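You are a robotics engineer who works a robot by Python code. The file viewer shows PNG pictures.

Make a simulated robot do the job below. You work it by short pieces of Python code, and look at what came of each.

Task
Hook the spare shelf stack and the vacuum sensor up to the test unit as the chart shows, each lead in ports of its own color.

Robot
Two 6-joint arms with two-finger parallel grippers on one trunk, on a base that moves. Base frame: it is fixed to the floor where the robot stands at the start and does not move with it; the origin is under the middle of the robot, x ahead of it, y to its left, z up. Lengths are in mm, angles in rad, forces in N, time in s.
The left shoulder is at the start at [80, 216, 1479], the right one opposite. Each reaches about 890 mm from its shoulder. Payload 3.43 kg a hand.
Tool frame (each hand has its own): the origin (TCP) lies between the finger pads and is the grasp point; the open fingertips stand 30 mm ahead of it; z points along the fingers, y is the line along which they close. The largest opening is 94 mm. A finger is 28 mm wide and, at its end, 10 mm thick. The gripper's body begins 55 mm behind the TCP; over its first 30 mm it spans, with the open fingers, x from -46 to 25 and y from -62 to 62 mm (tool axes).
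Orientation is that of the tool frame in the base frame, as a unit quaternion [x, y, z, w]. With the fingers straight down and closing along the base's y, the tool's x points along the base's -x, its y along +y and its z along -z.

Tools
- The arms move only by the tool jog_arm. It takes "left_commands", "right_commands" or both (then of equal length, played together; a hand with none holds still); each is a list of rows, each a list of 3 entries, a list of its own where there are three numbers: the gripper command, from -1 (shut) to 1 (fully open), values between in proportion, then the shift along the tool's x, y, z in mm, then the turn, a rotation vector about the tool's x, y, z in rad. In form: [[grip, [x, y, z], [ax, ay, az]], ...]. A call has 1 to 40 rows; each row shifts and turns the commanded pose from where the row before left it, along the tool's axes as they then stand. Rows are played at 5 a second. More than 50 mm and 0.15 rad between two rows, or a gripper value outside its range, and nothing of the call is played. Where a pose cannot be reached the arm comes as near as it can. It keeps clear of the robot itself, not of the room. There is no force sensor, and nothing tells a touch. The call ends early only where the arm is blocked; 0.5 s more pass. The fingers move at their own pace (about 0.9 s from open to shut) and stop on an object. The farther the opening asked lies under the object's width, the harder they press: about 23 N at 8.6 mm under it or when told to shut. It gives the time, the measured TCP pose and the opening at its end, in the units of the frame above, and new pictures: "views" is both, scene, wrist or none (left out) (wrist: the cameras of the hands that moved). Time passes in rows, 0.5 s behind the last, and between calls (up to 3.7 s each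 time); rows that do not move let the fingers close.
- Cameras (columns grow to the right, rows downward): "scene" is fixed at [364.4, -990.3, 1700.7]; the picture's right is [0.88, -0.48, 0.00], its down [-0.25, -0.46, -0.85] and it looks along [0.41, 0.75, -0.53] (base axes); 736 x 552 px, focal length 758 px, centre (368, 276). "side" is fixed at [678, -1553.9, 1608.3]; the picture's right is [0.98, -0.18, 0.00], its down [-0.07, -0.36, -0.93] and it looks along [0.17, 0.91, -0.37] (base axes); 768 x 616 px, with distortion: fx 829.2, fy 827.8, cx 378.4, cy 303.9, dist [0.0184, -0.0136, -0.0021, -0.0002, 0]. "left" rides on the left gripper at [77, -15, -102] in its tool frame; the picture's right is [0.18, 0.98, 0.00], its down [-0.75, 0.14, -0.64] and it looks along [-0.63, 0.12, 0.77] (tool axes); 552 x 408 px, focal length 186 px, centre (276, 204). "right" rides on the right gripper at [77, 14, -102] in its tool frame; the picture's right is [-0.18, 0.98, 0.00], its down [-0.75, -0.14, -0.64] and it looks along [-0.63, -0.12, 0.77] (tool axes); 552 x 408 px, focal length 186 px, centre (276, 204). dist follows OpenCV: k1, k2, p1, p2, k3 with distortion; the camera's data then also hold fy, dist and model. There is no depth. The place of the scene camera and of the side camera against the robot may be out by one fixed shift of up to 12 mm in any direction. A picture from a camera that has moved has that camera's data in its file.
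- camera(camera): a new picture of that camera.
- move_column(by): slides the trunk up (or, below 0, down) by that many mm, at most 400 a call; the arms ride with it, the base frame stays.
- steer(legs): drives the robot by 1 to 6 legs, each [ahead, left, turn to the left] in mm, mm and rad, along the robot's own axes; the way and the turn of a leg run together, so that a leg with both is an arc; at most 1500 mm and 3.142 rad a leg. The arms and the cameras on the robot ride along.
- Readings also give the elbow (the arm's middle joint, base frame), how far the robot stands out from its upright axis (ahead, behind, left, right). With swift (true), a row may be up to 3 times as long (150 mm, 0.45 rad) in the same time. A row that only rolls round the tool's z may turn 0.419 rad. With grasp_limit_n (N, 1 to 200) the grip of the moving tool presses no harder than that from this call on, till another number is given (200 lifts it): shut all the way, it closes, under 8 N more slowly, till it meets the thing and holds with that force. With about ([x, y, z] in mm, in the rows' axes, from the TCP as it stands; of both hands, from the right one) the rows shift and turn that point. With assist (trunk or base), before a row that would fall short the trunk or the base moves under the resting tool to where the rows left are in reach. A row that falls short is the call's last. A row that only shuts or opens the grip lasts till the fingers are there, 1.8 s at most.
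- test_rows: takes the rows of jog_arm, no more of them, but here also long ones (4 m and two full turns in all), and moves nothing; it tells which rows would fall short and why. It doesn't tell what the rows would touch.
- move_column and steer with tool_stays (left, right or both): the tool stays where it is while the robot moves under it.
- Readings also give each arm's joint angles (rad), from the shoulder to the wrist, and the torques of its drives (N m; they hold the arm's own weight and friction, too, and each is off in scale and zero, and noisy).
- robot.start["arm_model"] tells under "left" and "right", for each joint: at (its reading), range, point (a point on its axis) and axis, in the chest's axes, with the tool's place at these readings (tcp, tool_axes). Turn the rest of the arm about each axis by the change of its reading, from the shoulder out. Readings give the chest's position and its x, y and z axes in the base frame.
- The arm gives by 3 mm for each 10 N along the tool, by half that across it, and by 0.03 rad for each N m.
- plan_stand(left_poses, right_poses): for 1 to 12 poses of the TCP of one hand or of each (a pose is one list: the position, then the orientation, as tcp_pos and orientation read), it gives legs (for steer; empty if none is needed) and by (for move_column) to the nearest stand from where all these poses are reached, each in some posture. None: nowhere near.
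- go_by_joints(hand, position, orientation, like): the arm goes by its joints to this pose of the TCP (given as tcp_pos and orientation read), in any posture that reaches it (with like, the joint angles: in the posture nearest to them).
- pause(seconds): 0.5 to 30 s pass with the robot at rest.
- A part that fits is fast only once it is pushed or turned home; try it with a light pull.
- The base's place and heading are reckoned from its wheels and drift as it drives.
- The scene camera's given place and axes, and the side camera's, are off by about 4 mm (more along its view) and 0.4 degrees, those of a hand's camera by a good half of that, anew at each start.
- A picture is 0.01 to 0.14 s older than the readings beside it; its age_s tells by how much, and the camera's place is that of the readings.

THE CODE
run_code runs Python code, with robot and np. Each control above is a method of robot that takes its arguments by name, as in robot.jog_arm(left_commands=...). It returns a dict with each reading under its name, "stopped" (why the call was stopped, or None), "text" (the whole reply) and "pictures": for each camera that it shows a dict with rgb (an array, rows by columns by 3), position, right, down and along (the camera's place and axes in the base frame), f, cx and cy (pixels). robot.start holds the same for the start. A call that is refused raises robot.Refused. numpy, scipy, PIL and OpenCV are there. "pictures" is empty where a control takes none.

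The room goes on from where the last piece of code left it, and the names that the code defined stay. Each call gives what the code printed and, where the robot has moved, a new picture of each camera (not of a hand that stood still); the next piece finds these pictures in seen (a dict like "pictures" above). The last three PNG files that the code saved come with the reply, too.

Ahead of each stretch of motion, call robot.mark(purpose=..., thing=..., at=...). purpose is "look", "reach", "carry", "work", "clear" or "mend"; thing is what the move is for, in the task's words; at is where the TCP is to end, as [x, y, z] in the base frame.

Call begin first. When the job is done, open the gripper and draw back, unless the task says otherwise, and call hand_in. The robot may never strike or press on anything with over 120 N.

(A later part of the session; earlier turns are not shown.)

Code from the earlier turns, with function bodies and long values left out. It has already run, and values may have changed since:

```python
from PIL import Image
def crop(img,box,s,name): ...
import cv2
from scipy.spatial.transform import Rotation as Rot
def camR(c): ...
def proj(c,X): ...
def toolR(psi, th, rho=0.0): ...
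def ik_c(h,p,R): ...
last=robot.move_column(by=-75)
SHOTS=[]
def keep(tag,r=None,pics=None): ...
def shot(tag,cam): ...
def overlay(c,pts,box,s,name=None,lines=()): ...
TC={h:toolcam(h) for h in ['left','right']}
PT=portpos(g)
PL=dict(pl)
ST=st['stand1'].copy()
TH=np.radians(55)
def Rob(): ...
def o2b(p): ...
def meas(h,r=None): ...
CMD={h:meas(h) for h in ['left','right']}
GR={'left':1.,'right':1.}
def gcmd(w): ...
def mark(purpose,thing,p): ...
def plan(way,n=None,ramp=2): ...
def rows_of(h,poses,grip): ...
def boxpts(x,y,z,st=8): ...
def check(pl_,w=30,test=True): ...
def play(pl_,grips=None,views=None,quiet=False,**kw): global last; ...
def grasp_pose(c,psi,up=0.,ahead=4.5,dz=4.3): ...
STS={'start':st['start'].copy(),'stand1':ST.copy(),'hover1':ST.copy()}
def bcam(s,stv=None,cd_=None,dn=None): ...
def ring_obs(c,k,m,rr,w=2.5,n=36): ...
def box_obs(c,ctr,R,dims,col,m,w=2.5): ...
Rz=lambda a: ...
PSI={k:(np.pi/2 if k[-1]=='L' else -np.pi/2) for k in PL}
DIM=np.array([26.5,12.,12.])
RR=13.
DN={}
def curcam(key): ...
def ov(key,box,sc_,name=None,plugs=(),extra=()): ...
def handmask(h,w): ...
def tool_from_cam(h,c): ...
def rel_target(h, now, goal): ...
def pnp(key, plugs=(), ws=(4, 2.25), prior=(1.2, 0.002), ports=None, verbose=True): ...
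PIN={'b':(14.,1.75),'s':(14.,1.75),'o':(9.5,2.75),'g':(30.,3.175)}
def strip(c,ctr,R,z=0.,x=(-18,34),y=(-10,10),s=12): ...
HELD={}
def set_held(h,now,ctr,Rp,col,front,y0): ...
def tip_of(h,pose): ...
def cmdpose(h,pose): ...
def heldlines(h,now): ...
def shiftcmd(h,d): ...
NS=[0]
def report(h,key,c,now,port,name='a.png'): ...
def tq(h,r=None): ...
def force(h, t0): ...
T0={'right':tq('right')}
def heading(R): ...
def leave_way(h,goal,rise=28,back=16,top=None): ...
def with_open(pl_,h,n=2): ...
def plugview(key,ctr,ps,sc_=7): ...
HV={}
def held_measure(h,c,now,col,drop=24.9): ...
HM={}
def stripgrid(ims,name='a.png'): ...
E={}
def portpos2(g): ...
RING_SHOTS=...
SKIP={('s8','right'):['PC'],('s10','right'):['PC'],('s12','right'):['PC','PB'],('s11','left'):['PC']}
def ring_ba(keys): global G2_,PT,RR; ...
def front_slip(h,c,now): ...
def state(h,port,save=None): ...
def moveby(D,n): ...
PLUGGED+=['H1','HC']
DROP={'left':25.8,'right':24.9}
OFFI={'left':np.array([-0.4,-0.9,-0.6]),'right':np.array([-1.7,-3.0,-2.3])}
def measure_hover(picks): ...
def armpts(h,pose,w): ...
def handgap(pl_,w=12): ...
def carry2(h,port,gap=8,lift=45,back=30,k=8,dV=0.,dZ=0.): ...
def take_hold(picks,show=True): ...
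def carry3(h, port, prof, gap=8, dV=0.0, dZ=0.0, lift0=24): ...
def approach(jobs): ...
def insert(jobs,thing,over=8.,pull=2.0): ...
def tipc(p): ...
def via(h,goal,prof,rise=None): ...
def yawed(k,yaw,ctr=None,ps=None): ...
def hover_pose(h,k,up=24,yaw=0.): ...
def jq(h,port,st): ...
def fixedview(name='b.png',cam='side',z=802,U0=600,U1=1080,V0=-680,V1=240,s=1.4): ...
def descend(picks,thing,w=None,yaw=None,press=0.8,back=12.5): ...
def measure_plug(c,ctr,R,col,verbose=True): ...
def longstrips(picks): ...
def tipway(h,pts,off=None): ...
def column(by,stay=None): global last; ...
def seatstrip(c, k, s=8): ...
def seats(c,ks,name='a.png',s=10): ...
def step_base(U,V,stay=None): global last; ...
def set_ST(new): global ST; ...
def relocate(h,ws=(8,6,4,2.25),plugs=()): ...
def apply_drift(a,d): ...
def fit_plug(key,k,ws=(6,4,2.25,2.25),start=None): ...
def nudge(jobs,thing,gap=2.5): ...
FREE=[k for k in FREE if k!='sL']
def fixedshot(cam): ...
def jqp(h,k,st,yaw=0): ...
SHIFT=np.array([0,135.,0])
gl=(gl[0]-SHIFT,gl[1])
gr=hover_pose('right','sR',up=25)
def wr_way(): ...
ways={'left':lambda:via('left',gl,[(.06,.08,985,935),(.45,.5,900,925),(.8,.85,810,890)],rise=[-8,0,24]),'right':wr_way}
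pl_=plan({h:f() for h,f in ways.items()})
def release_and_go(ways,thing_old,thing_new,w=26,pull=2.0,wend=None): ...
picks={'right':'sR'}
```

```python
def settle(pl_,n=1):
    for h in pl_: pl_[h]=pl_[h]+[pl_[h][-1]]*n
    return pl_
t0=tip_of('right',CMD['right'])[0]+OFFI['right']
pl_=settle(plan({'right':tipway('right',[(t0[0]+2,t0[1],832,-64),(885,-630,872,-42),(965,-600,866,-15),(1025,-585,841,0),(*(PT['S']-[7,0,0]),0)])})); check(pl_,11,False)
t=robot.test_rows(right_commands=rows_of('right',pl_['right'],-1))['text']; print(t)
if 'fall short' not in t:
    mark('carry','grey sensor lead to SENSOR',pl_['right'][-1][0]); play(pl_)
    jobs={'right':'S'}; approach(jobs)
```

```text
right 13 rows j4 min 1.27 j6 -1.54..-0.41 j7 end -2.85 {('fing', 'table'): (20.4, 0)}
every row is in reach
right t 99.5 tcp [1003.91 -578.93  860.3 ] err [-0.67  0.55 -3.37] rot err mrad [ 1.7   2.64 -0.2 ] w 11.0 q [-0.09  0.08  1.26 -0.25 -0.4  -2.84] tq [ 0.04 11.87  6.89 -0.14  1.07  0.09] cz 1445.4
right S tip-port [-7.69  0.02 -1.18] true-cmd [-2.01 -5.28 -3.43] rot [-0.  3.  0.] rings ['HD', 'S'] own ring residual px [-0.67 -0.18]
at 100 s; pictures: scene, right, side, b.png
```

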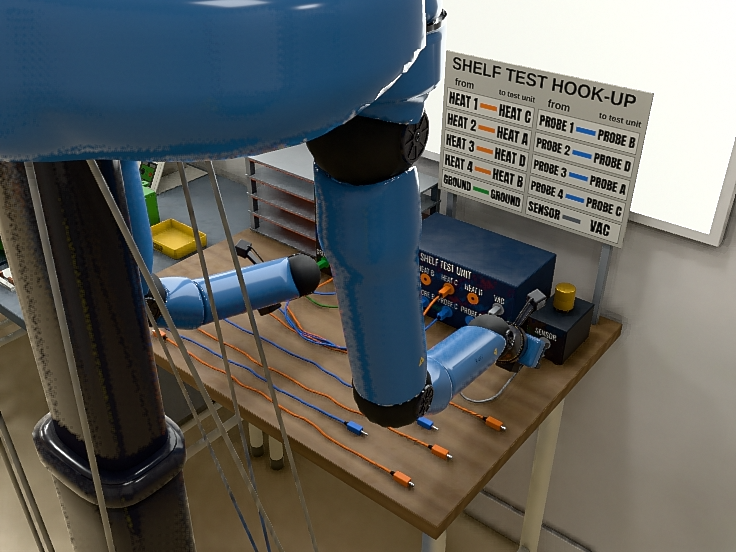

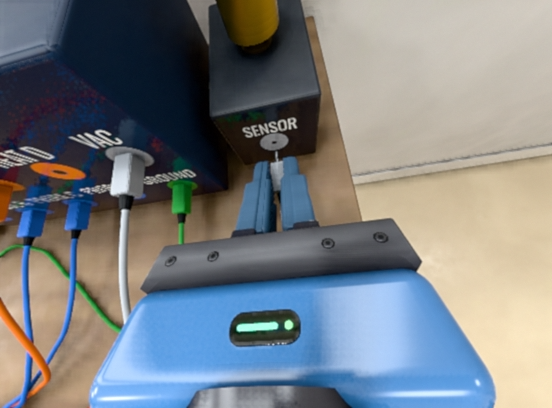

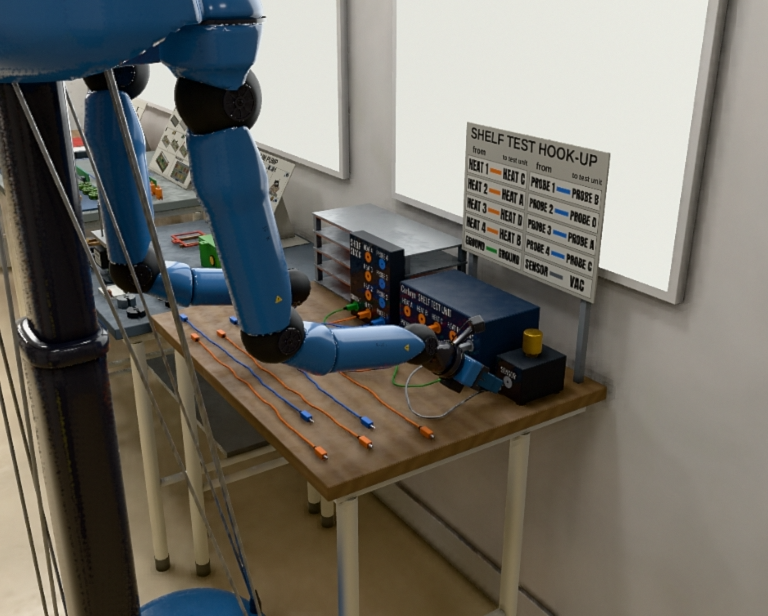

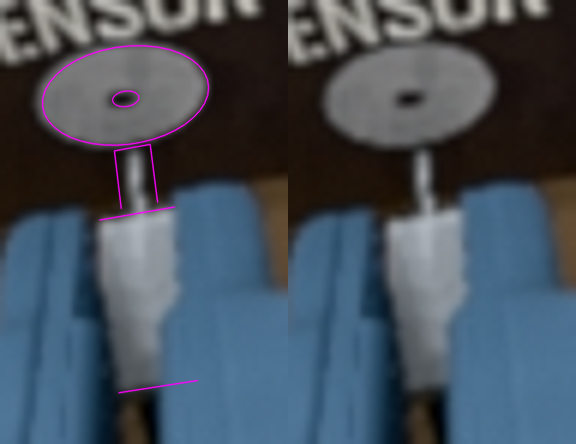

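```python
PLUGAT={}
def collect(key,plugs,w=2.5):
    s=shot(*key); c=curcam(key); h=key[1]; O=[]
    if key not in PLUGAT: PLUGAT[key]=list(PLUGGED)
    if h in TC:
        m=handmask(h,s['r'][h+'_width']); m2=np.zeros_like(m)
        for k in PLUGAT[key]:
            for X in (PT[k]+boxpts((-28,0),(-6,6),(-6,6),99),PT[k]+boxpts((-60,-28),(-4,4),(-6,4),99)):
                if ((X-c['position'])@c['along']).min()>10: cv2.fillConvexPoly(m2,cv2.convexHull(np.clip(proj(c,X)-.5,-3000,3000).round().astype(np.int32)),1)
        m=m|cv2.dilate(m2,np.ones((7,7),np.uint8))
    else: m=None
    for k in PT:
        o=ring_obs(c,k,m,RR,w)
        if len(o)>=10: O.append((k,*[np.array(v) for v in zip(*o)]))
    for k in plugs:
        o=box_obs(c,PL[k],Rz(PSI[k]),DIM,k[0],m,w)
        if len(o)>=6: O.append((k,*[np.array(v) for v in zip(*o)]))
    return O
for k_ in RING_SHOTS: PLUGAT[k_]=['PC'] if k_ in SKIP else []
print([(s['tag'],s['cam'],s['r']['time_s']) for s in SHOTS if s['cam'] in TC and s['r']['time_s']>72])
```

```text
[('s49', 'right', 73.2), ('s50', 'right', 74.8), ('s51', 'left', 74.8), ('s52', 'right', 75.8), ('s53', 'right', 77.8), ('s54', 'right', 78.4), ('s55', 'left', 83.3), ('s56', 'left', 87.0), ('s57', 'left', 87.7), ('s58', 'left', 88.5), ('s59', 'left', 89.7), ('s60', 'left', 90.4), ('s62', 'right', 95.0), ('s63', 'right', 96.7), ('s64', 'right', 99.5)]
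at 100 s; pictures: none, as the robot has not moved
```

```python
old=['PC','H1','HC','P1','PB','G1']
for t_,pl2 in [(('s49','right'),old),(('s50','right'),old),(('s52','right'),old),(('s56','left'),old+['G2']),(('s57','left'),old+['G2']),(('s64','right'),old+['G2','VAC'])]:
    PLUGAT[t_]=list(pl2); SKIP[t_]=['G2'] if t_[0]=='s52' else (['VAC'] if t_[0]=='s57' else [])
    if t_ not in RING_SHOTS:
        RING_SHOTS.append(t_)
        # these were taken after the base step: allow for its drift
        STS[t_[0]]=ST+[0,-2.8,0]; DN[t_]=np.zeros(6); pnp(t_,verbose=False,prior=(2,0.003))
ring_ba(RING_SHOTS); print(PT['S'])
set_ST(ST+[0,-2.8,0]); OFFI['right']=OFFI['right']+[0,2.8,0]; OFFI['left']=OFFI['left']+[0,2.8,0]
def look(h,tag=None,pic=None,plugs=(),verbose=True,ports=None):
    NS[0]+=1; tag=tag or 's%d'%NS[0]; c=pic or robot.camera(camera=h)['pictures'][h]
    keep(tag,last,{h:c}); STS[tag]=ST.copy(); key=(tag,h)
    if ports is not None: ports=list(ports)+PLUGGED
    pnp(key,plugs,ws=(5,3.5,2.25),prior=(2.,0.003),verbose=verbose,ports=ports)
    c=curcam(key); return key,c,tool_from_cam(h,c)
def approach(jobs):
    ims=[]
    for h,p in jobs.items():
        T0[h]=tq(h); key,c,now=look(h,verbose=False); tip,Rt=tip_of(h,now); E[h]=tip-PT[p]
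        O=collect(key,[],2.25); rs={k:np.linalg.lstsq(np.c_[n,np.ones(len(n))],((q-proj(c,PT[k]+RR*u))*n).sum(1),rcond=None)[0][:2] for k,u,q,n in O}
        print(h,p,'tip-port',E[h],'true-cmd',now[0]-CMD[h][0],'rot',(Rot.from_matrix(Rt).as_rotvec()*1000).round(0),'rings',' '.join('%s/%d'%(o[0],len(o[1])) for o in O),'own ring residual px',rs.get(p))
        q=proj(c,tip-Rt[:,0]*(PIN[HELD[h]['col']][0]+2))[0].astype(int); box=(q[0]-24,q[1]-40,q[0]+24,q[1]+34)
        ims+=[ov(key,box,6,None,[],heldlines(h,now)),overlay(c,{},box,6)]
    Image.fromarray(np.hstack(ims)).save('b.png')
approach(jobs)
```

```text
rms 0.44 [1026.38 -117.41  832.49   60.22   48.13 1035.61 -268.34  834.45   56.15   54.14 1062.02 -583.89  836.49   -2.01] yaw 0.0001 RR 12.66
[1062.02 -583.89  836.49]
right S tip-port [-7.9  -0.54 -1.35] true-cmd [-2.38 -2.63 -3.56] rot [ 0.  1. -2.] rings HD/33 VAC/11 S/29 own ring residual px [-0.01 -0.01]
at 100 s; pictures: b.png
```

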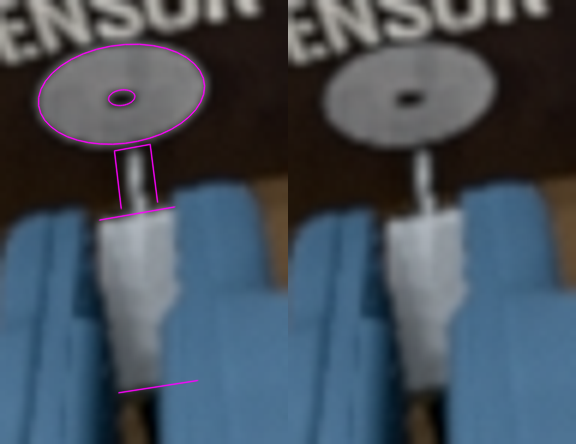

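```python
ok=insert(jobs,'grey sensor lead into SENSOR')
ks2=fixedshot('scene'); a=curcam(('start','scene'))['rgb'][275:375,515:605]; b=curcam(ks2)['rgb'][275:375,515:605]
crop(np.hstack([a,b]),(0,0,180,100),5,'b.png')
```

```text
entered?
  right S tip-port [ 3.35 -0.08  1.19]  true-cmd [-4.51 -2.64 -2.33]  F [ 3. -1. -1.] rear -13.2
pressed
  right S tip-port [14.55  2.71 -0.7 ]  true-cmd [-9.55  0.04 -3.69]  F [22. -1. -6.] rear -13.5
pulled
  right S tip-port [14.27  1.14  0.11]  true-cmd [-0.58 -1.61 -3.29]  F [-1. -2.  2.] rear -13.4
OK
at 102 s; pictures: scene, right, side, a.png, b.png
```

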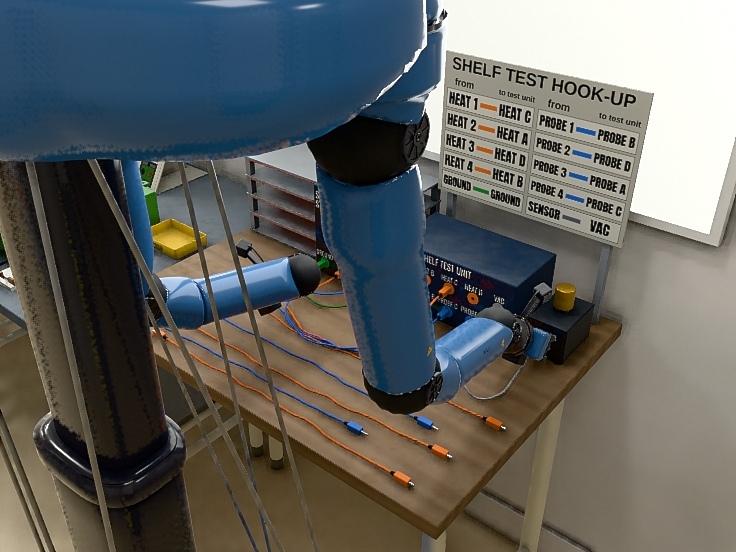

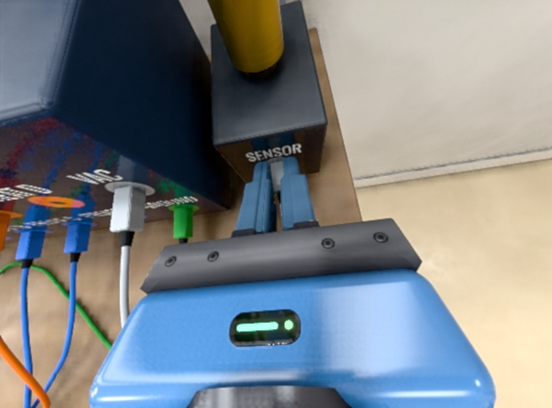

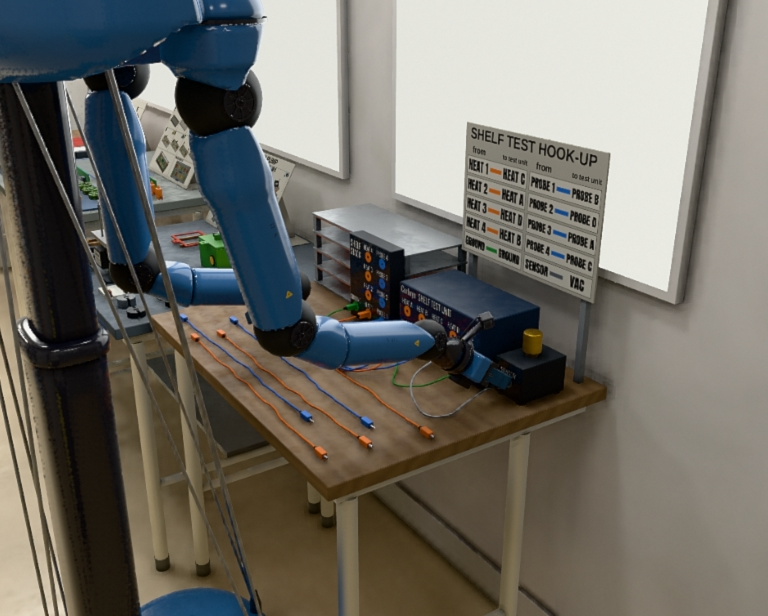

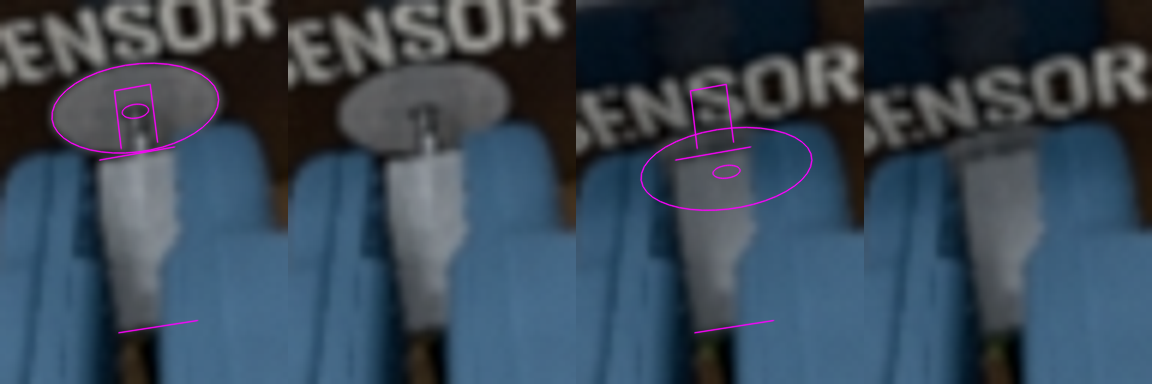

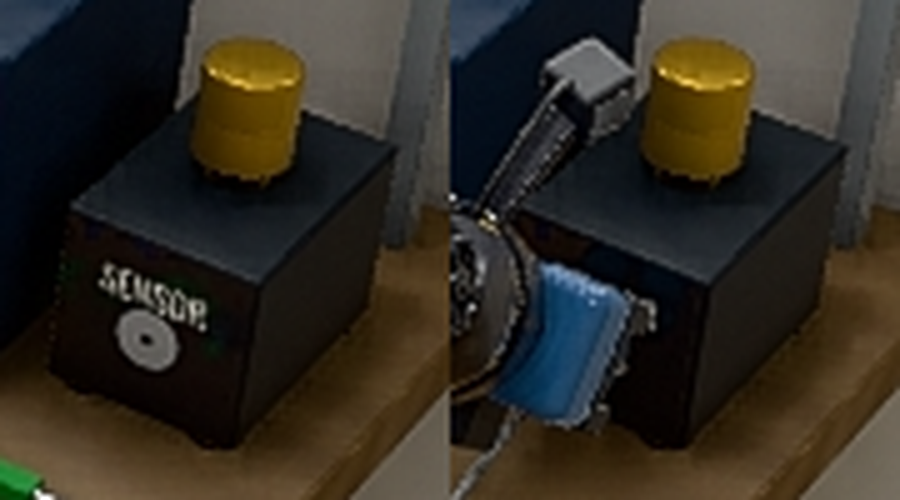

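```python
FREE=[k for k in FREE if k!='sR']
mark('clear','grey sensor lead in SENSOR',CMD['right'][0]+[-16,0,28])
play({'right':[shiftcmd('right',[1.0,0,0])]},{'right':gcmd(26)},quiet=True)
key,c,now=look('right',verbose=True); seats(c,['S','VAC','G2'],'b.png')
OFFP={'left':np.array([-3.,-1.5,-0.5]),'right':np.array([-1.7,-0.5,-2.3])}
gr=hover_pose('right','b3R',up=40); gr=(gr[0]-SHIFT,gr[1])
pl_=plan({'right':via('right',gr,[(.08,.03,1015,885),(.45,.4,915,895),(.8,.8,820,875)],rise=[-8,0,22])}); check(pl_,26,False); print(handgap(pl_,26))
mark('reach','blue probe lead, both plugs',gr[0]+SHIFT); play(pl_)
c_=o2b(last['chest position']); print(c_)
step_base(c_[0]+4,c_[1]+135)
key,a,d=relocate('right')
```

```text
('s70', 'right') dn [-0.12 -0.32  0.35] [0.31 0.29 0.99]  HD/20[0.1, 0.0]
right 15 rows j4 min 1.28 j6 -1.85..-0.45 j7 end -1.12 {('fing', 'unit'): (24.7, 0), ('fing', 'sensor'): (7.8, 0), ('fing', 'S'): (7.8, 0)}
(np.float64(123.9), 14)
right t 106.7 tcp [ 771.19 -628.    869.6 ] err [-0.07  0.69 -0.23] rot err mrad [ 2.4  -2.82 -1.2 ] w 26.1 q [-0.49 -0.01  1.4  -0.85 -1.85 -1.11] tq [ 0.97  9.18  5.43 -0.76 -0.38  0.04] cz 1446.4
[ 387.77 -410.6  1446.4 ]
base None [ 391.31 -274.05 1446.6 ] [ 463.4  -101.8     0.41] {'left': ([2.6, -5.6, -1.0], [4.0, 2.0, -6.0]), 'right': ([3.4, -3.4, -0.4], [3.0, -0.0, -8.0])}
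('s71', 'right') dn [ 0.16  2.15 -0.22] [-1.67  0.72  2.28]  PD/34[-0.0, 0.0]
drift [ 0.09  2.13 -0.35] rot mrad [ 2.03 -0.07 -2.1 ]
at 109 s; pictures: scene, right, left, side, b.png
```

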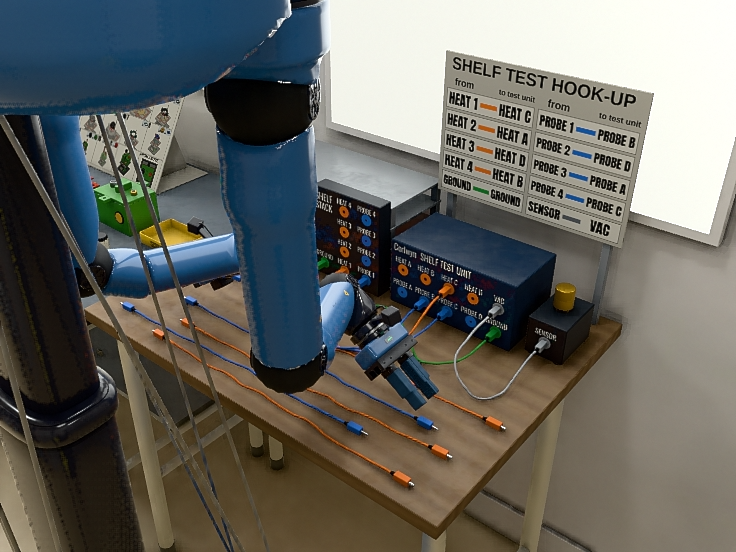

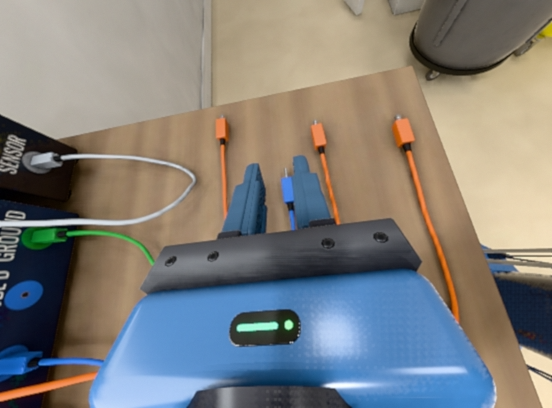

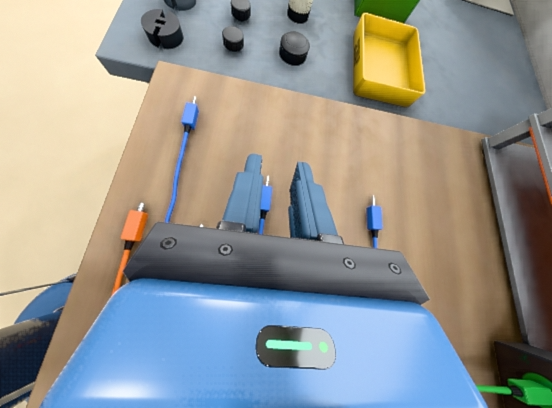

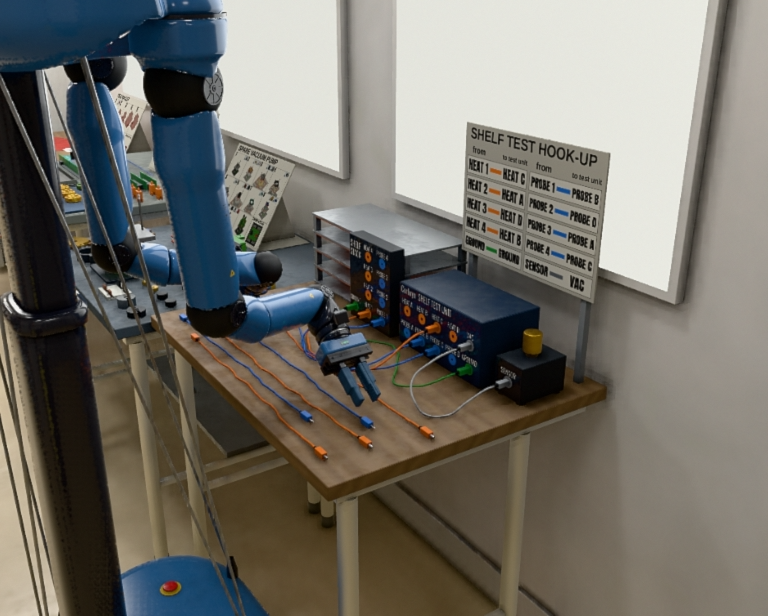

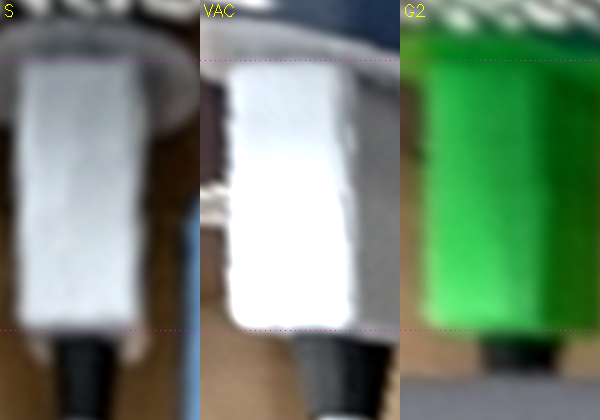

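```python
print(last['robot x, y, heading'],last['chest axes'][0])
for h,ep,er in [('left',[-3.5,-0.8,0.],[5,1,2]),('right',[-0.5,0.3,-1.],[2,-2,-1])]:
    p,R=meas(h); CMD[h]=(p-ep,Rot.from_rotvec(-np.array(er)/1000).as_matrix()@R)
set_ST(ST+[0,2.0,0])
def measure_hover(picks):
    ims=[]
    for h,k in picks.items():
        key,c,now=look(h,verbose=False); nf=sum(len(o[1]) for o in collect(key,[]))
        rd=meas(h)[0]-CMD[h][0]; print(h,'ring points',nf,'true-cmd',now[0]-CMD[h][0],'read-cmd',rd)
        if nf<70:
            z0=tool_from_cam(h,bcam(shot(*key)))[0][2]
            zt=((meas(h)[0][2]-828.35)+(z0-{'left':828.8,'right':828.0}[h]))/2+802.85+DROP[h]
            DN[key]=DN.get(key,np.zeros(6))+np.r_[camR(c)@[0,0,zt-now[0][2]],0,0,0]; now=tool_from_cam(h,curcam(key))
        ctr,ps=fit_plug(key,k); HV[h]=(key,now,ctr,ps); ims.append(plugview(key,ctr,ps,6))
    Image.fromarray(np.hstack(ims)).save('a.png')
picks={'left':'b3L','right':'b3R'}; measure_hover(picks)
```

```text
[463.4, -101.8, 0.413] [0.9168, 0.3993, -0.0004]
no features
left ring points 0 true-cmd [-2.33 -1.37  0.03] read-cmd [-3.5 -0.8  0. ]
b3L n 16 moved [0.32 0.85 0.  ] dpsi -0.2
right ring points 45 true-cmd [-1.33 -1.57 -1.84] read-cmd [-0.5  0.3 -1. ]
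b3R n 16 moved [0.32 0.16 0.  ] dpsi -0.0
at 109 s; pictures: a.png
```

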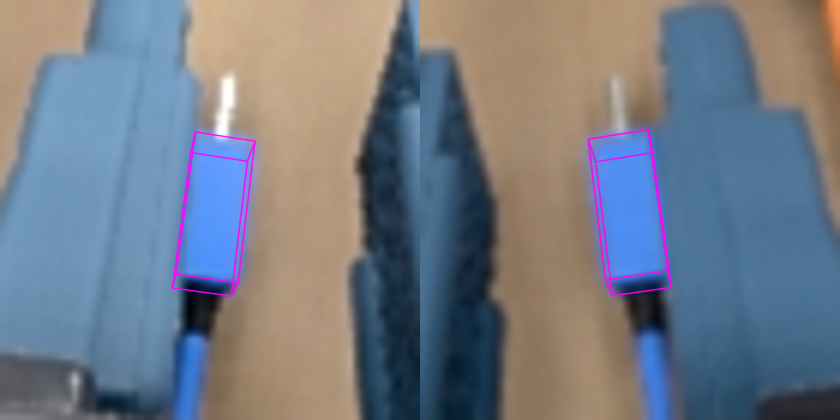

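```python
def descend(picks,thing,w=None,yaw=None,press=1.2,back=12.2):
    TG={}
    for h,k in picks.items():
        key,now,ctr,ps=HV[h]; o,ed=measure_plug(curcam(key),ctr,Rz(ps),k[0],False); fr=ed['front'] if abs(ed['front']-13)<2.2 else 13.
        c_,p_=yawed(k,(yaw or {}).get(h,0),ctr,ps); goal=grasp_pose(c_,p_,ahead=fr-back,dz=0); goal[0][2]=802.85+DROP[h]-press
        TG[h]=rel_target(h,now,goal); print(h,'front',round(fr,1),'move',TG[h][0]-CMD[h][0])
    mark('reach',thing,TG[h][0]); pl_={}; far=max(CMD[h][0][2]-TG[h][0][2] for h in TG)>35
    for h in TG:
        p0,R0=CMD[h]; p1,R1=TG[h]; dz=p0[2]-p1[2]
        pl_[h]=[(np.r_[p0[:2]+0.7*(p1-p0)[:2],p1[2]+dz*(0.75 if far else 0.65)],R1)]+([(p1+[0,0,dz*0.42],R1)] if far else [])+[(p1+[0,0,6.5],R1),(p1+[0,0,1.5],R1),(p1,R1),(p1,R1)]
    check(pl_,w or 26,False); play(pl_,{h:[GR[h] if w is None else gcmd(w)]*(len(pl_[h])-1)+[-1] for h in TG})
def take_hold(picks,show=True):
    ims=[]; ok=True
    for h,k in picks.items():
        key,c,now=look(h,verbose=False); nf=sum(len(o[1]) for o in collect(key,[]))
        drop=DROP[h] if nf<90 else max(DROP[h],now[0][2]-802.9)
        print(h,'ring points',nf,'z',now[0][2].round(2),'read z',meas(h)[0][2],'tilt',np.degrees(np.arccos(-now[1][2,2])).round(2),'drop',round(drop,2))
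        ctr,Rp,o,ed=held_measure(h,c,now,k[0],drop); HM[h]=(now,ctr,Rp,o,ed,key); ims.append(strip(c,ctr,Rp,y=(-12,12)))
        y0=0.85*np.median(o[-6:,1]); set_held(h,now,ctr,Rp,k[0],ed['front'],y0)
        ok&=bool(11.7<ed['front']<17.5 and abs(y0)<1.6 and 10<last[h+'_width']<12 and meas(h)[0][2]<830.3)
        if k in FREE: FREE.remove(k)
    if show: stripgrid(ims)
    print('hold ok',ok); return ok
def run_carry(pl_,thing,jobs):
    check(pl_,11,False); print('hand gap',handgap(pl_))
    t=robot.test_rows(**{h+'_commands':rows_of(h,pl_[h],GR[h]) for h in pl_})['text']; print(t)
    if 'fall short' not in t:
        mark('carry',thing,pl_[list(pl_)[-1]][-1][0]); play(pl_); approach(jobs)
descend(picks,'blue probe lead, both plugs')
if take_hold(picks):
    OFFI={'left':np.array([-1.,-1.2,-0.5]),'right':np.array([-1.2,-2.5,-2.])}
    pl_=settle(plan({'left':carry3('left','P2',[(.25,.25,800,875),(.5,.5,850,900),(.75,.75,905,905),(.96,.97,960,893),(1,1,1000,883)],gap=7),
          'right':carry3('right','PD',[(.25,.25,800,862),(.5,.5,840,875),(.75,.75,885,872),(.97,.98,940,852),(1,1,1005,837)],gap=7)}))
    jobs={'left':'P2','right':'PD'}; run_carry(pl_,'blue probe lead to PROBE 2 and PROBE D',jobs)
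```

```text
left front 13.1 move [ -2.95  -3.69 -50.14]
right front 13.1 move [ -3.16  -2.95 -42.03]
left 6 rows j4 min 1.31 j6 -1.59..-1.51 j7 end -1.21 {('fing', 'table'): (1.9, 5)}
right 6 rows j4 min 1.21 j6 -1.83..-1.75 j7 end -1.01 {('fing', 'table'): (2.9, 4)}
left t 110.5 tcp [761.48  63.87 828.2 ] err [-2.42 -1.96  0.84] rot err mrad [9.23 1.22 3.31] w 11.0 q [-0.18 -0.07  1.31 -0.95 -1.52 -1.2 ] tq [-1.2   6.06  5.26 -1.38 -0.21  0.12] cz 1446.1
right t 110.5 tcp [ 769.8  -494.15  829.3 ] err [-1.43 -1.78  0.93] rot err mrad [-5.79 -4.85  1.04] w 11.1 q [-0.48  0.03  1.21 -0.83 -1.75 -1.  ] tq [-0.15  7.74  4.67  0.25  0.58  0.17] cz 1446.1
no features
left ring points 0 z 828.79 read z 828.2 tilt 55.26 drop 25.8
pin y [-0.8 -0.9 -1.  -1.  -0.9 -0.8 -0.8 -0.7 -0.7] front 14.80
no features
right ring points 0 z 828.8 read z 829.3 tilt 55.52 drop 24.9
pin y [0.6 0.6 0.6 0.6 0.4 0.4 0.4 0.4 0.4] front 12.40
hold ok True
left 18 rows j4 min 1.39 j6 -1.53..-0.62 j7 end -2.53 {('fing', 'table'): (16.5, 0)}
right 18 rows j4 min 1.29 j6 -1.78..-0.41 j7 end -2.75 {('fing', 'table'): (18.8, 0), ('fing', 'unit'): (23.2, 17)}
hand gap (np.float64(122.4), 0)
every row is in reach
left t 114.4 tcp [ 964.25 -176.95  905.3 ] err [-4.19 -1.19 -1.62] rot err mrad [7.45 0.99 3.25] w 11.0 q [-0.38  0.01  1.49 -0.52 -0.63 -2.51] tq [-1.61  8.63  7.46 -0.64  0.79  0.14] cz 1445.3
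right t 114.4 tcp [ 979.03 -438.75  860.9 ] err [-1.15 -4.16 -0.45] rot err mrad [ 1.43 -2.36 -1.24] w 11.1 q [-0.12  0.    1.35 -0.31 -0.4  -2.77] tq [ 0.37  9.81  7.4  -0.16  0.94  0.09] cz 1445.3
left P2 tip-port [-8.85 -2.75 -1.33] true-cmd [-2.78 -4.21 -1.69] rot [9. 3. 0.] rings H1/11 H2/32 P2/31 H3/36 P3/36 P4/16 G1/10 PA/28 HA/33 HB/31 HC/10 HD/27 own ring residual px [-0.01  0.02]
right PD tip-port [-6.64 -5.39  1.09] true-cmd [-0.97 -8.01 -1.15] rot [ 3. -5.  1.] rings PA/29 HA/33 HB/34 PC/12 HC/21 PD/29 HD/35 VAC/17 own ring residual px [0.01 0.01]
at 114 s; pictures: scene, right, left, side, a.png, b.png
```

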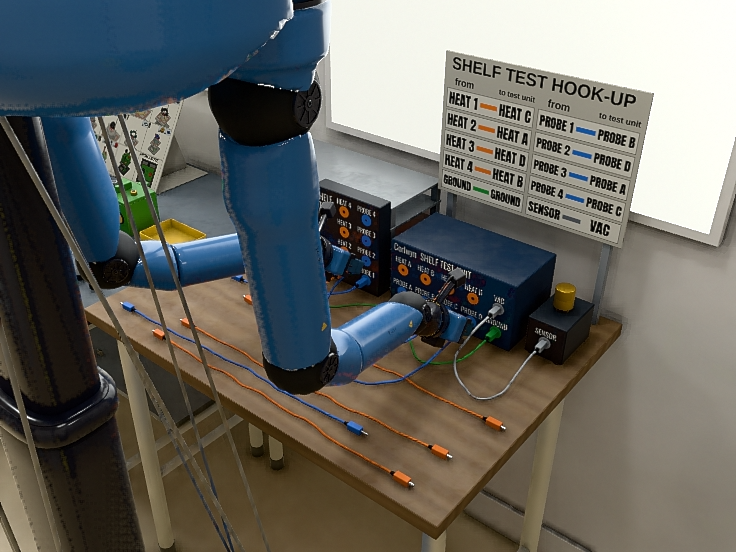

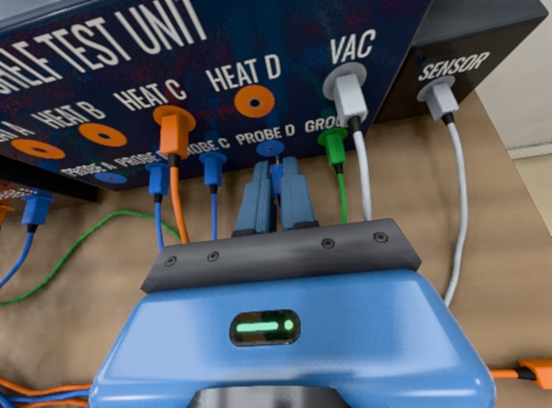

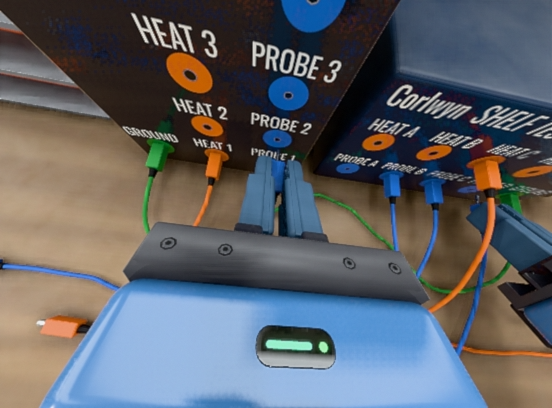

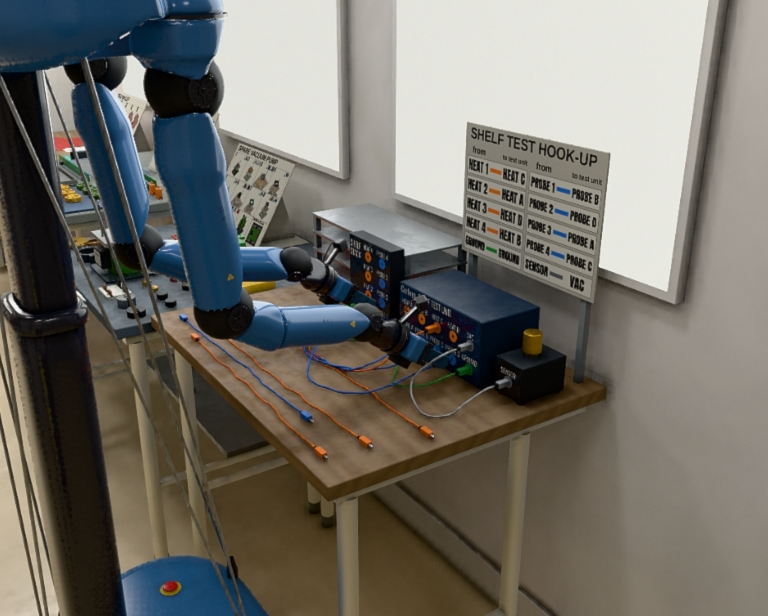

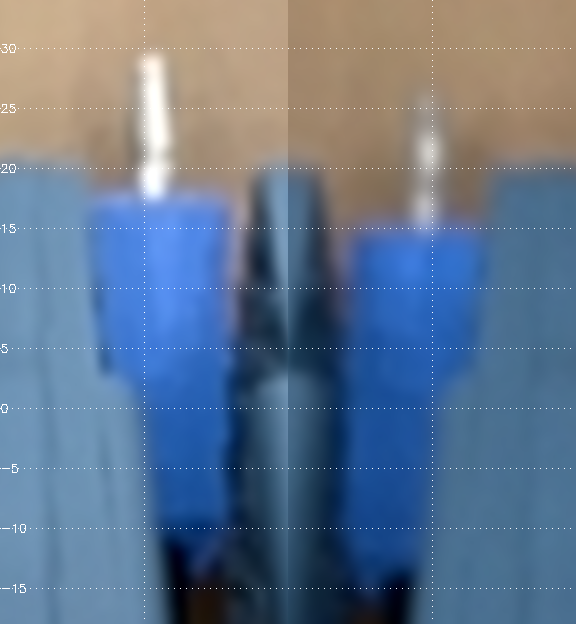

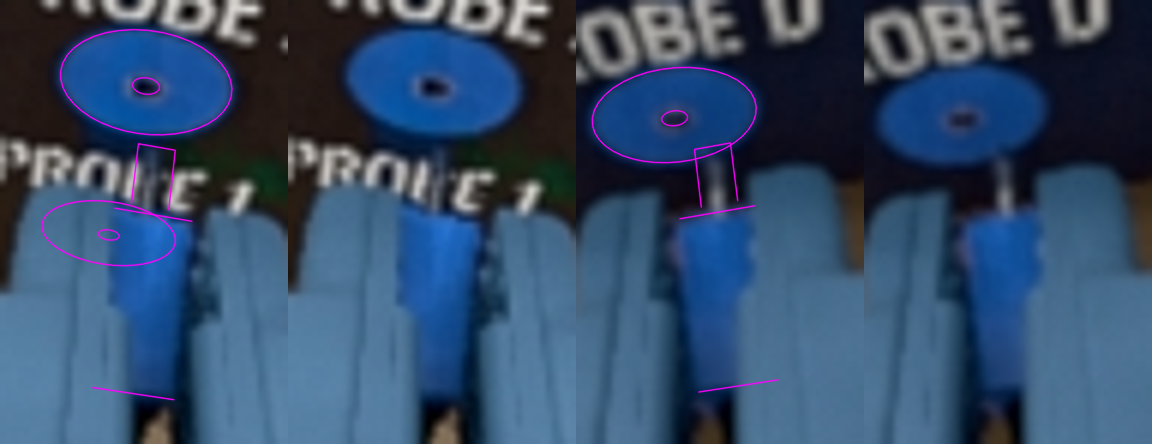

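```python
OFFI={'left':np.array([-2.8,-4.0,-1.4]),'right':np.array([-1.2,-7.5,-1.2])}
nudge(jobs,'blue probe lead into PROBE 2 and PROBE D')
if all(np.abs(E[h][1:]).max()<1.3 for h in jobs): ok=insert(jobs,'blue probe lead into PROBE 2 and PROBE D')
```

```text
left P2 tip-port [-2.61  0.05  0.36] true-cmd [-2.88 -4.18 -1.3 ] rot [10.  3.  0.] rings H1/13 H2/32 P2/28 H3/36 P3/35 H4/10 P4/21 PA/28 HA/32 HB/30 HC/11 HD/26 own ring residual px [-0.02  0.04]
right PD tip-port [-2.99  0.94 -0.73] true-cmd [-1.41 -7.06 -1.79] rot [ 3. -3.  1.] rings PA/29 HA/33 HB/34 PC/11 HC/23 PD/28 HD/36 VAC/15 own ring residual px [-0.01  0.04]
entered?
  left P2 tip-port [ 3.85 -0.41  0.25]  true-cmd [-4.4  -4.63 -0.8 ]  F [ 4. -1.  0.] rear -13.7
  right PD tip-port [3.87 0.16 0.48]  true-cmd [-2.98 -6.8  -1.2 ]  F [ 4.  1. -1.] rear -14.2
pressed
  left P2 tip-port [13.9  -0.4   0.01]  true-cmd [-10.64  -4.65  -0.62]  F [14. -0. -0.] rear -13.4
  right PD tip-port [14.03  0.08  0.15]  true-cmd [-9.19 -6.77 -1.27]  F [20.  2. -8.] rear -14.1
pulled
  left P2 tip-port [13.9  -0.4   0.06]  true-cmd [-0.77 -4.47 -1.02]  F [1. 1. 3.] rear -13.3
  right PD tip-port [14.05  0.08  0.22]  true-cmd [ 0.57 -6.86 -1.64]  F [ 4.  2. -4.] rear -14.2
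OK
at 118 s; pictures: scene, right, left, side, b.png, a.png
```

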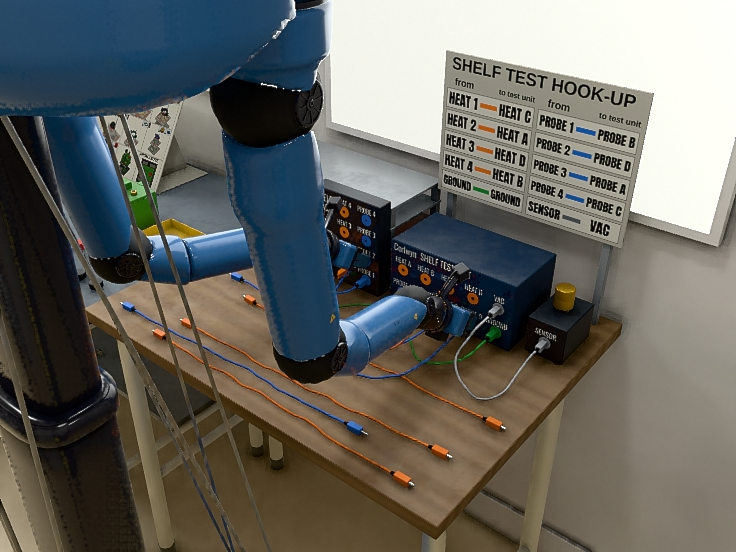

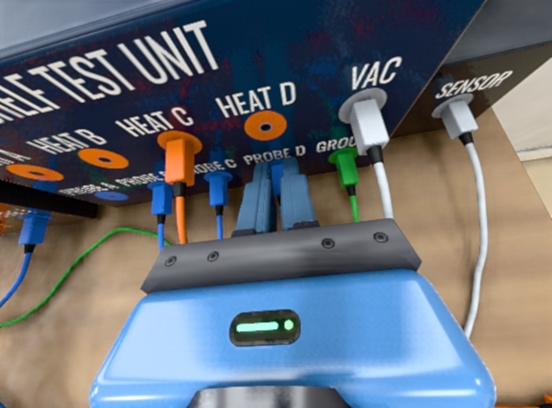

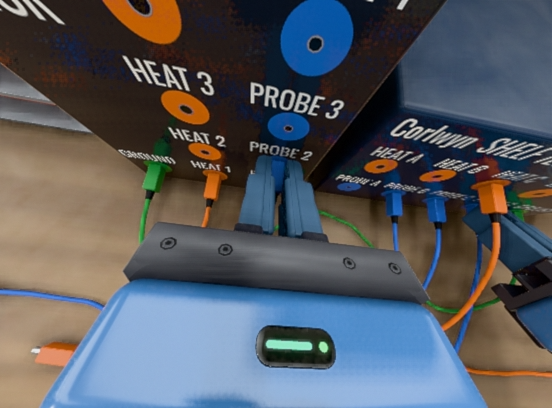

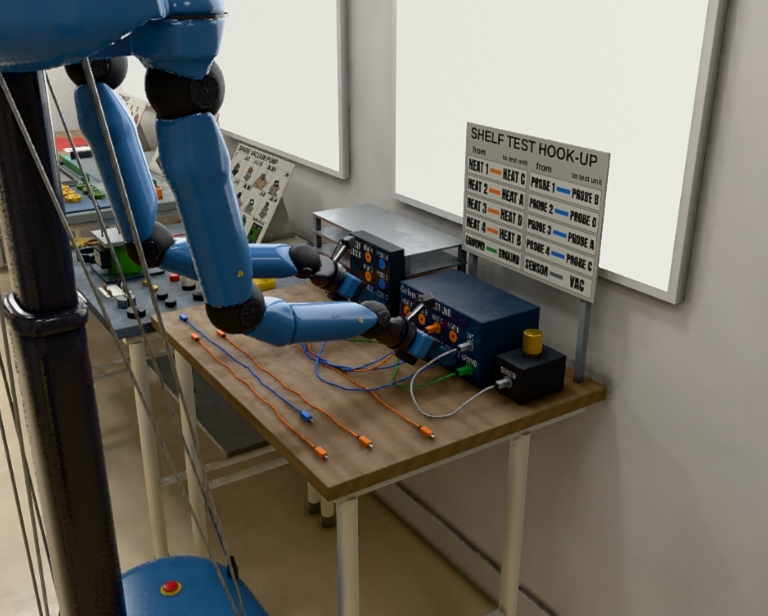

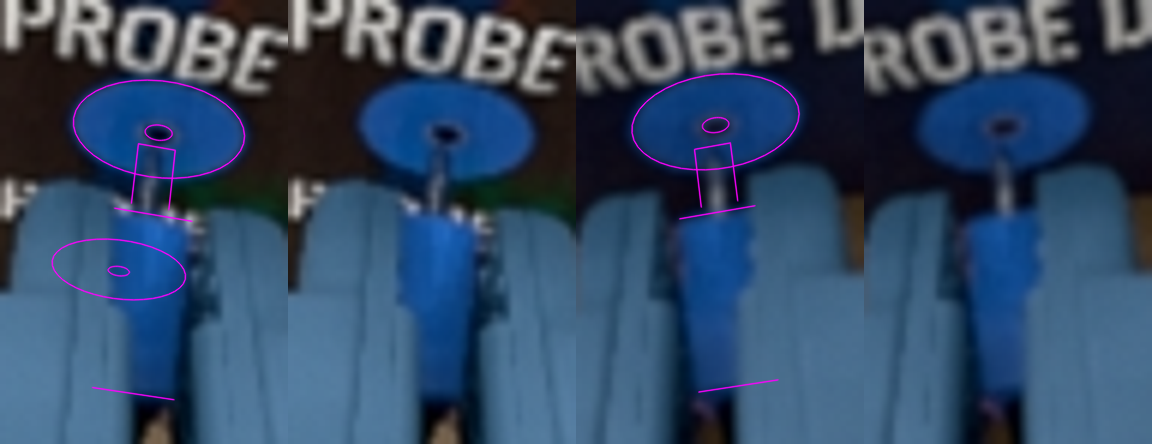

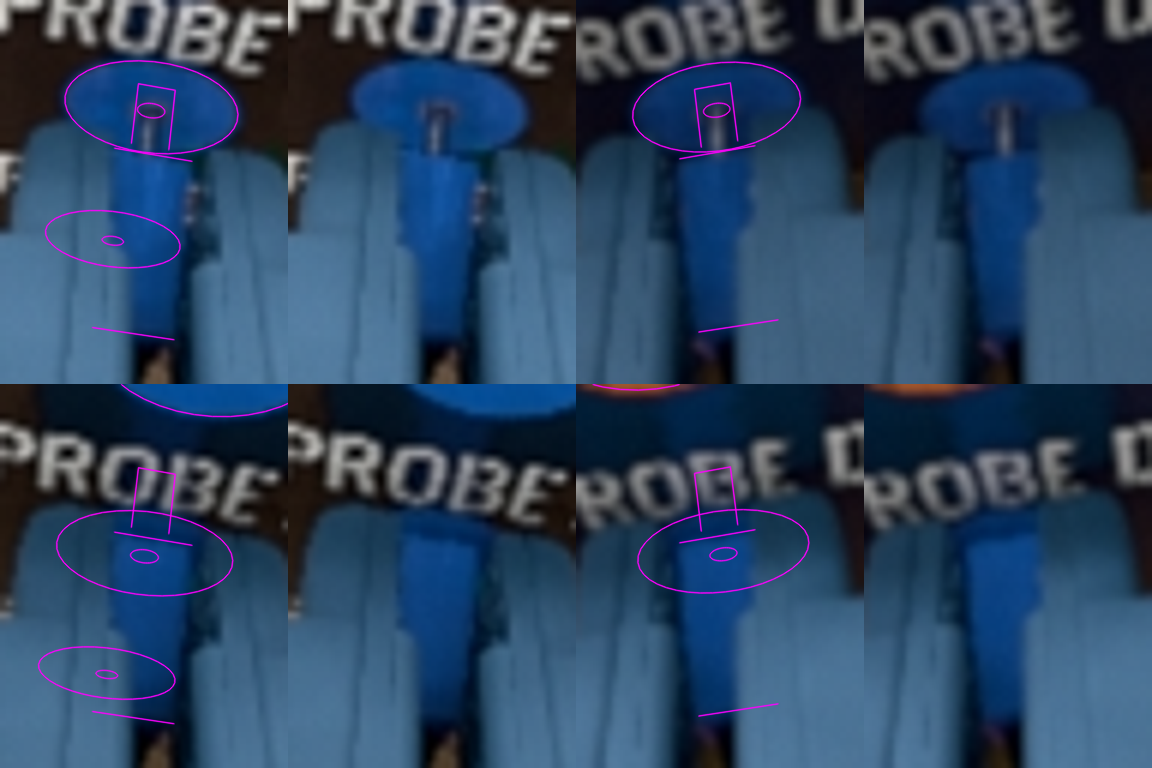

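```python
OFFI={'left':np.array([-2.9,-4.2,-1.1]),'right':np.array([-1.3,-7.0,-1.5])}
OFFP={'left':np.array([-2.5,-2.8,0.]),'right':np.array([-1.5,-2.5,-1.5])}
mark('clear','blue probe lead in PROBE 2 and PROBE D',CMD['right'][0]+[0,0,32])
play({h:[shiftcmd(h,[1.0,0,0])] for h in CMD},{h:gcmd(26) for h in CMD},quiet=True)
column(32)
G_={'left':hover_pose('left','b4L'),'right':hover_pose('right','b4R')}
ways={'left':lambda:via('left',G_['left'],[(.05,.05,975,935),(.4,.4,870,925),(.75,.75,750,885)]),
      'right':lambda:via('right',G_['right'],[(.0,.02,965,895),(.35,.35,865,905),(.72,.72,760,880)])}
pl_=plan({h:f() for h,f in ways.items()}); check(pl_,26,False); print(handgap(pl_,26))
t=robot.test_rows(**{h+'_commands':rows_of(h,pl_[h],GR[h]) for h in pl_})['text']; print(t)
if 'fall short' not in t:
    mark('reach','blue probe lead, both plugs',G_['right'][0]); play(pl_)
    picks={'left':'b4L','right':'b4R'}; measure_hover(picks)
```

```text
column 30.0 None {'left': [-1.6, -2.1, 0.5], 'right': [-1.0, -2.7, -1.2]}
left 15 rows j4 min 1.50 j6 -1.23..-0.65 j7 end -1.35 {('fing', 'stack'): (16.7, 0)}
right 15 rows j4 min 1.26 j6 -1.95..-0.44 j7 end -0.76 {('fing', 'unit'): (18.4, 0), ('fing', 'HC'): (11.5, 0)}
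(np.float64(129.1), 14)
every row is in reach
left t 123.0 tcp [663.51 149.96 853.3 ] err [-2.7  -0.67  1.77] rot err mrad [ 9.52  1.14 -1.03] w 26.1 q [ 0.16 -0.31  1.51 -1.04 -1.24 -1.34] tq [-1.16  2.65  5.78 -1.2  -0.22  0.06] cz 1476.8
right t 123.0 tcp [ 683.61 -416.52  851.3 ] err [-1.05 -1.96 -1.73] rot err mrad [-1.72 -3.84  0.69] w 25.9 q [-0.86 -0.03  1.25 -0.65 -1.94 -0.76] tq [ 0.91  6.97  5.44 -0.54 -0.72  0.05] cz 1476.8
no features
left ring points 0 true-cmd [-3.18 -2.83  2.72] read-cmd [-2.7  -0.67  1.77]
b4L n 25 moved [-0.75 -1.08  0.  ] dpsi 1.0
no features
right ring points 0 true-cmd [-1.28 -3.29 -2.97] read-cmd [-1.05 -1.96 -1.73]
b4R n 24 moved [-0.34  6.28  0.  ] dpsi -1.0
at 123 s; pictures: scene, right, left, side, a.png
```

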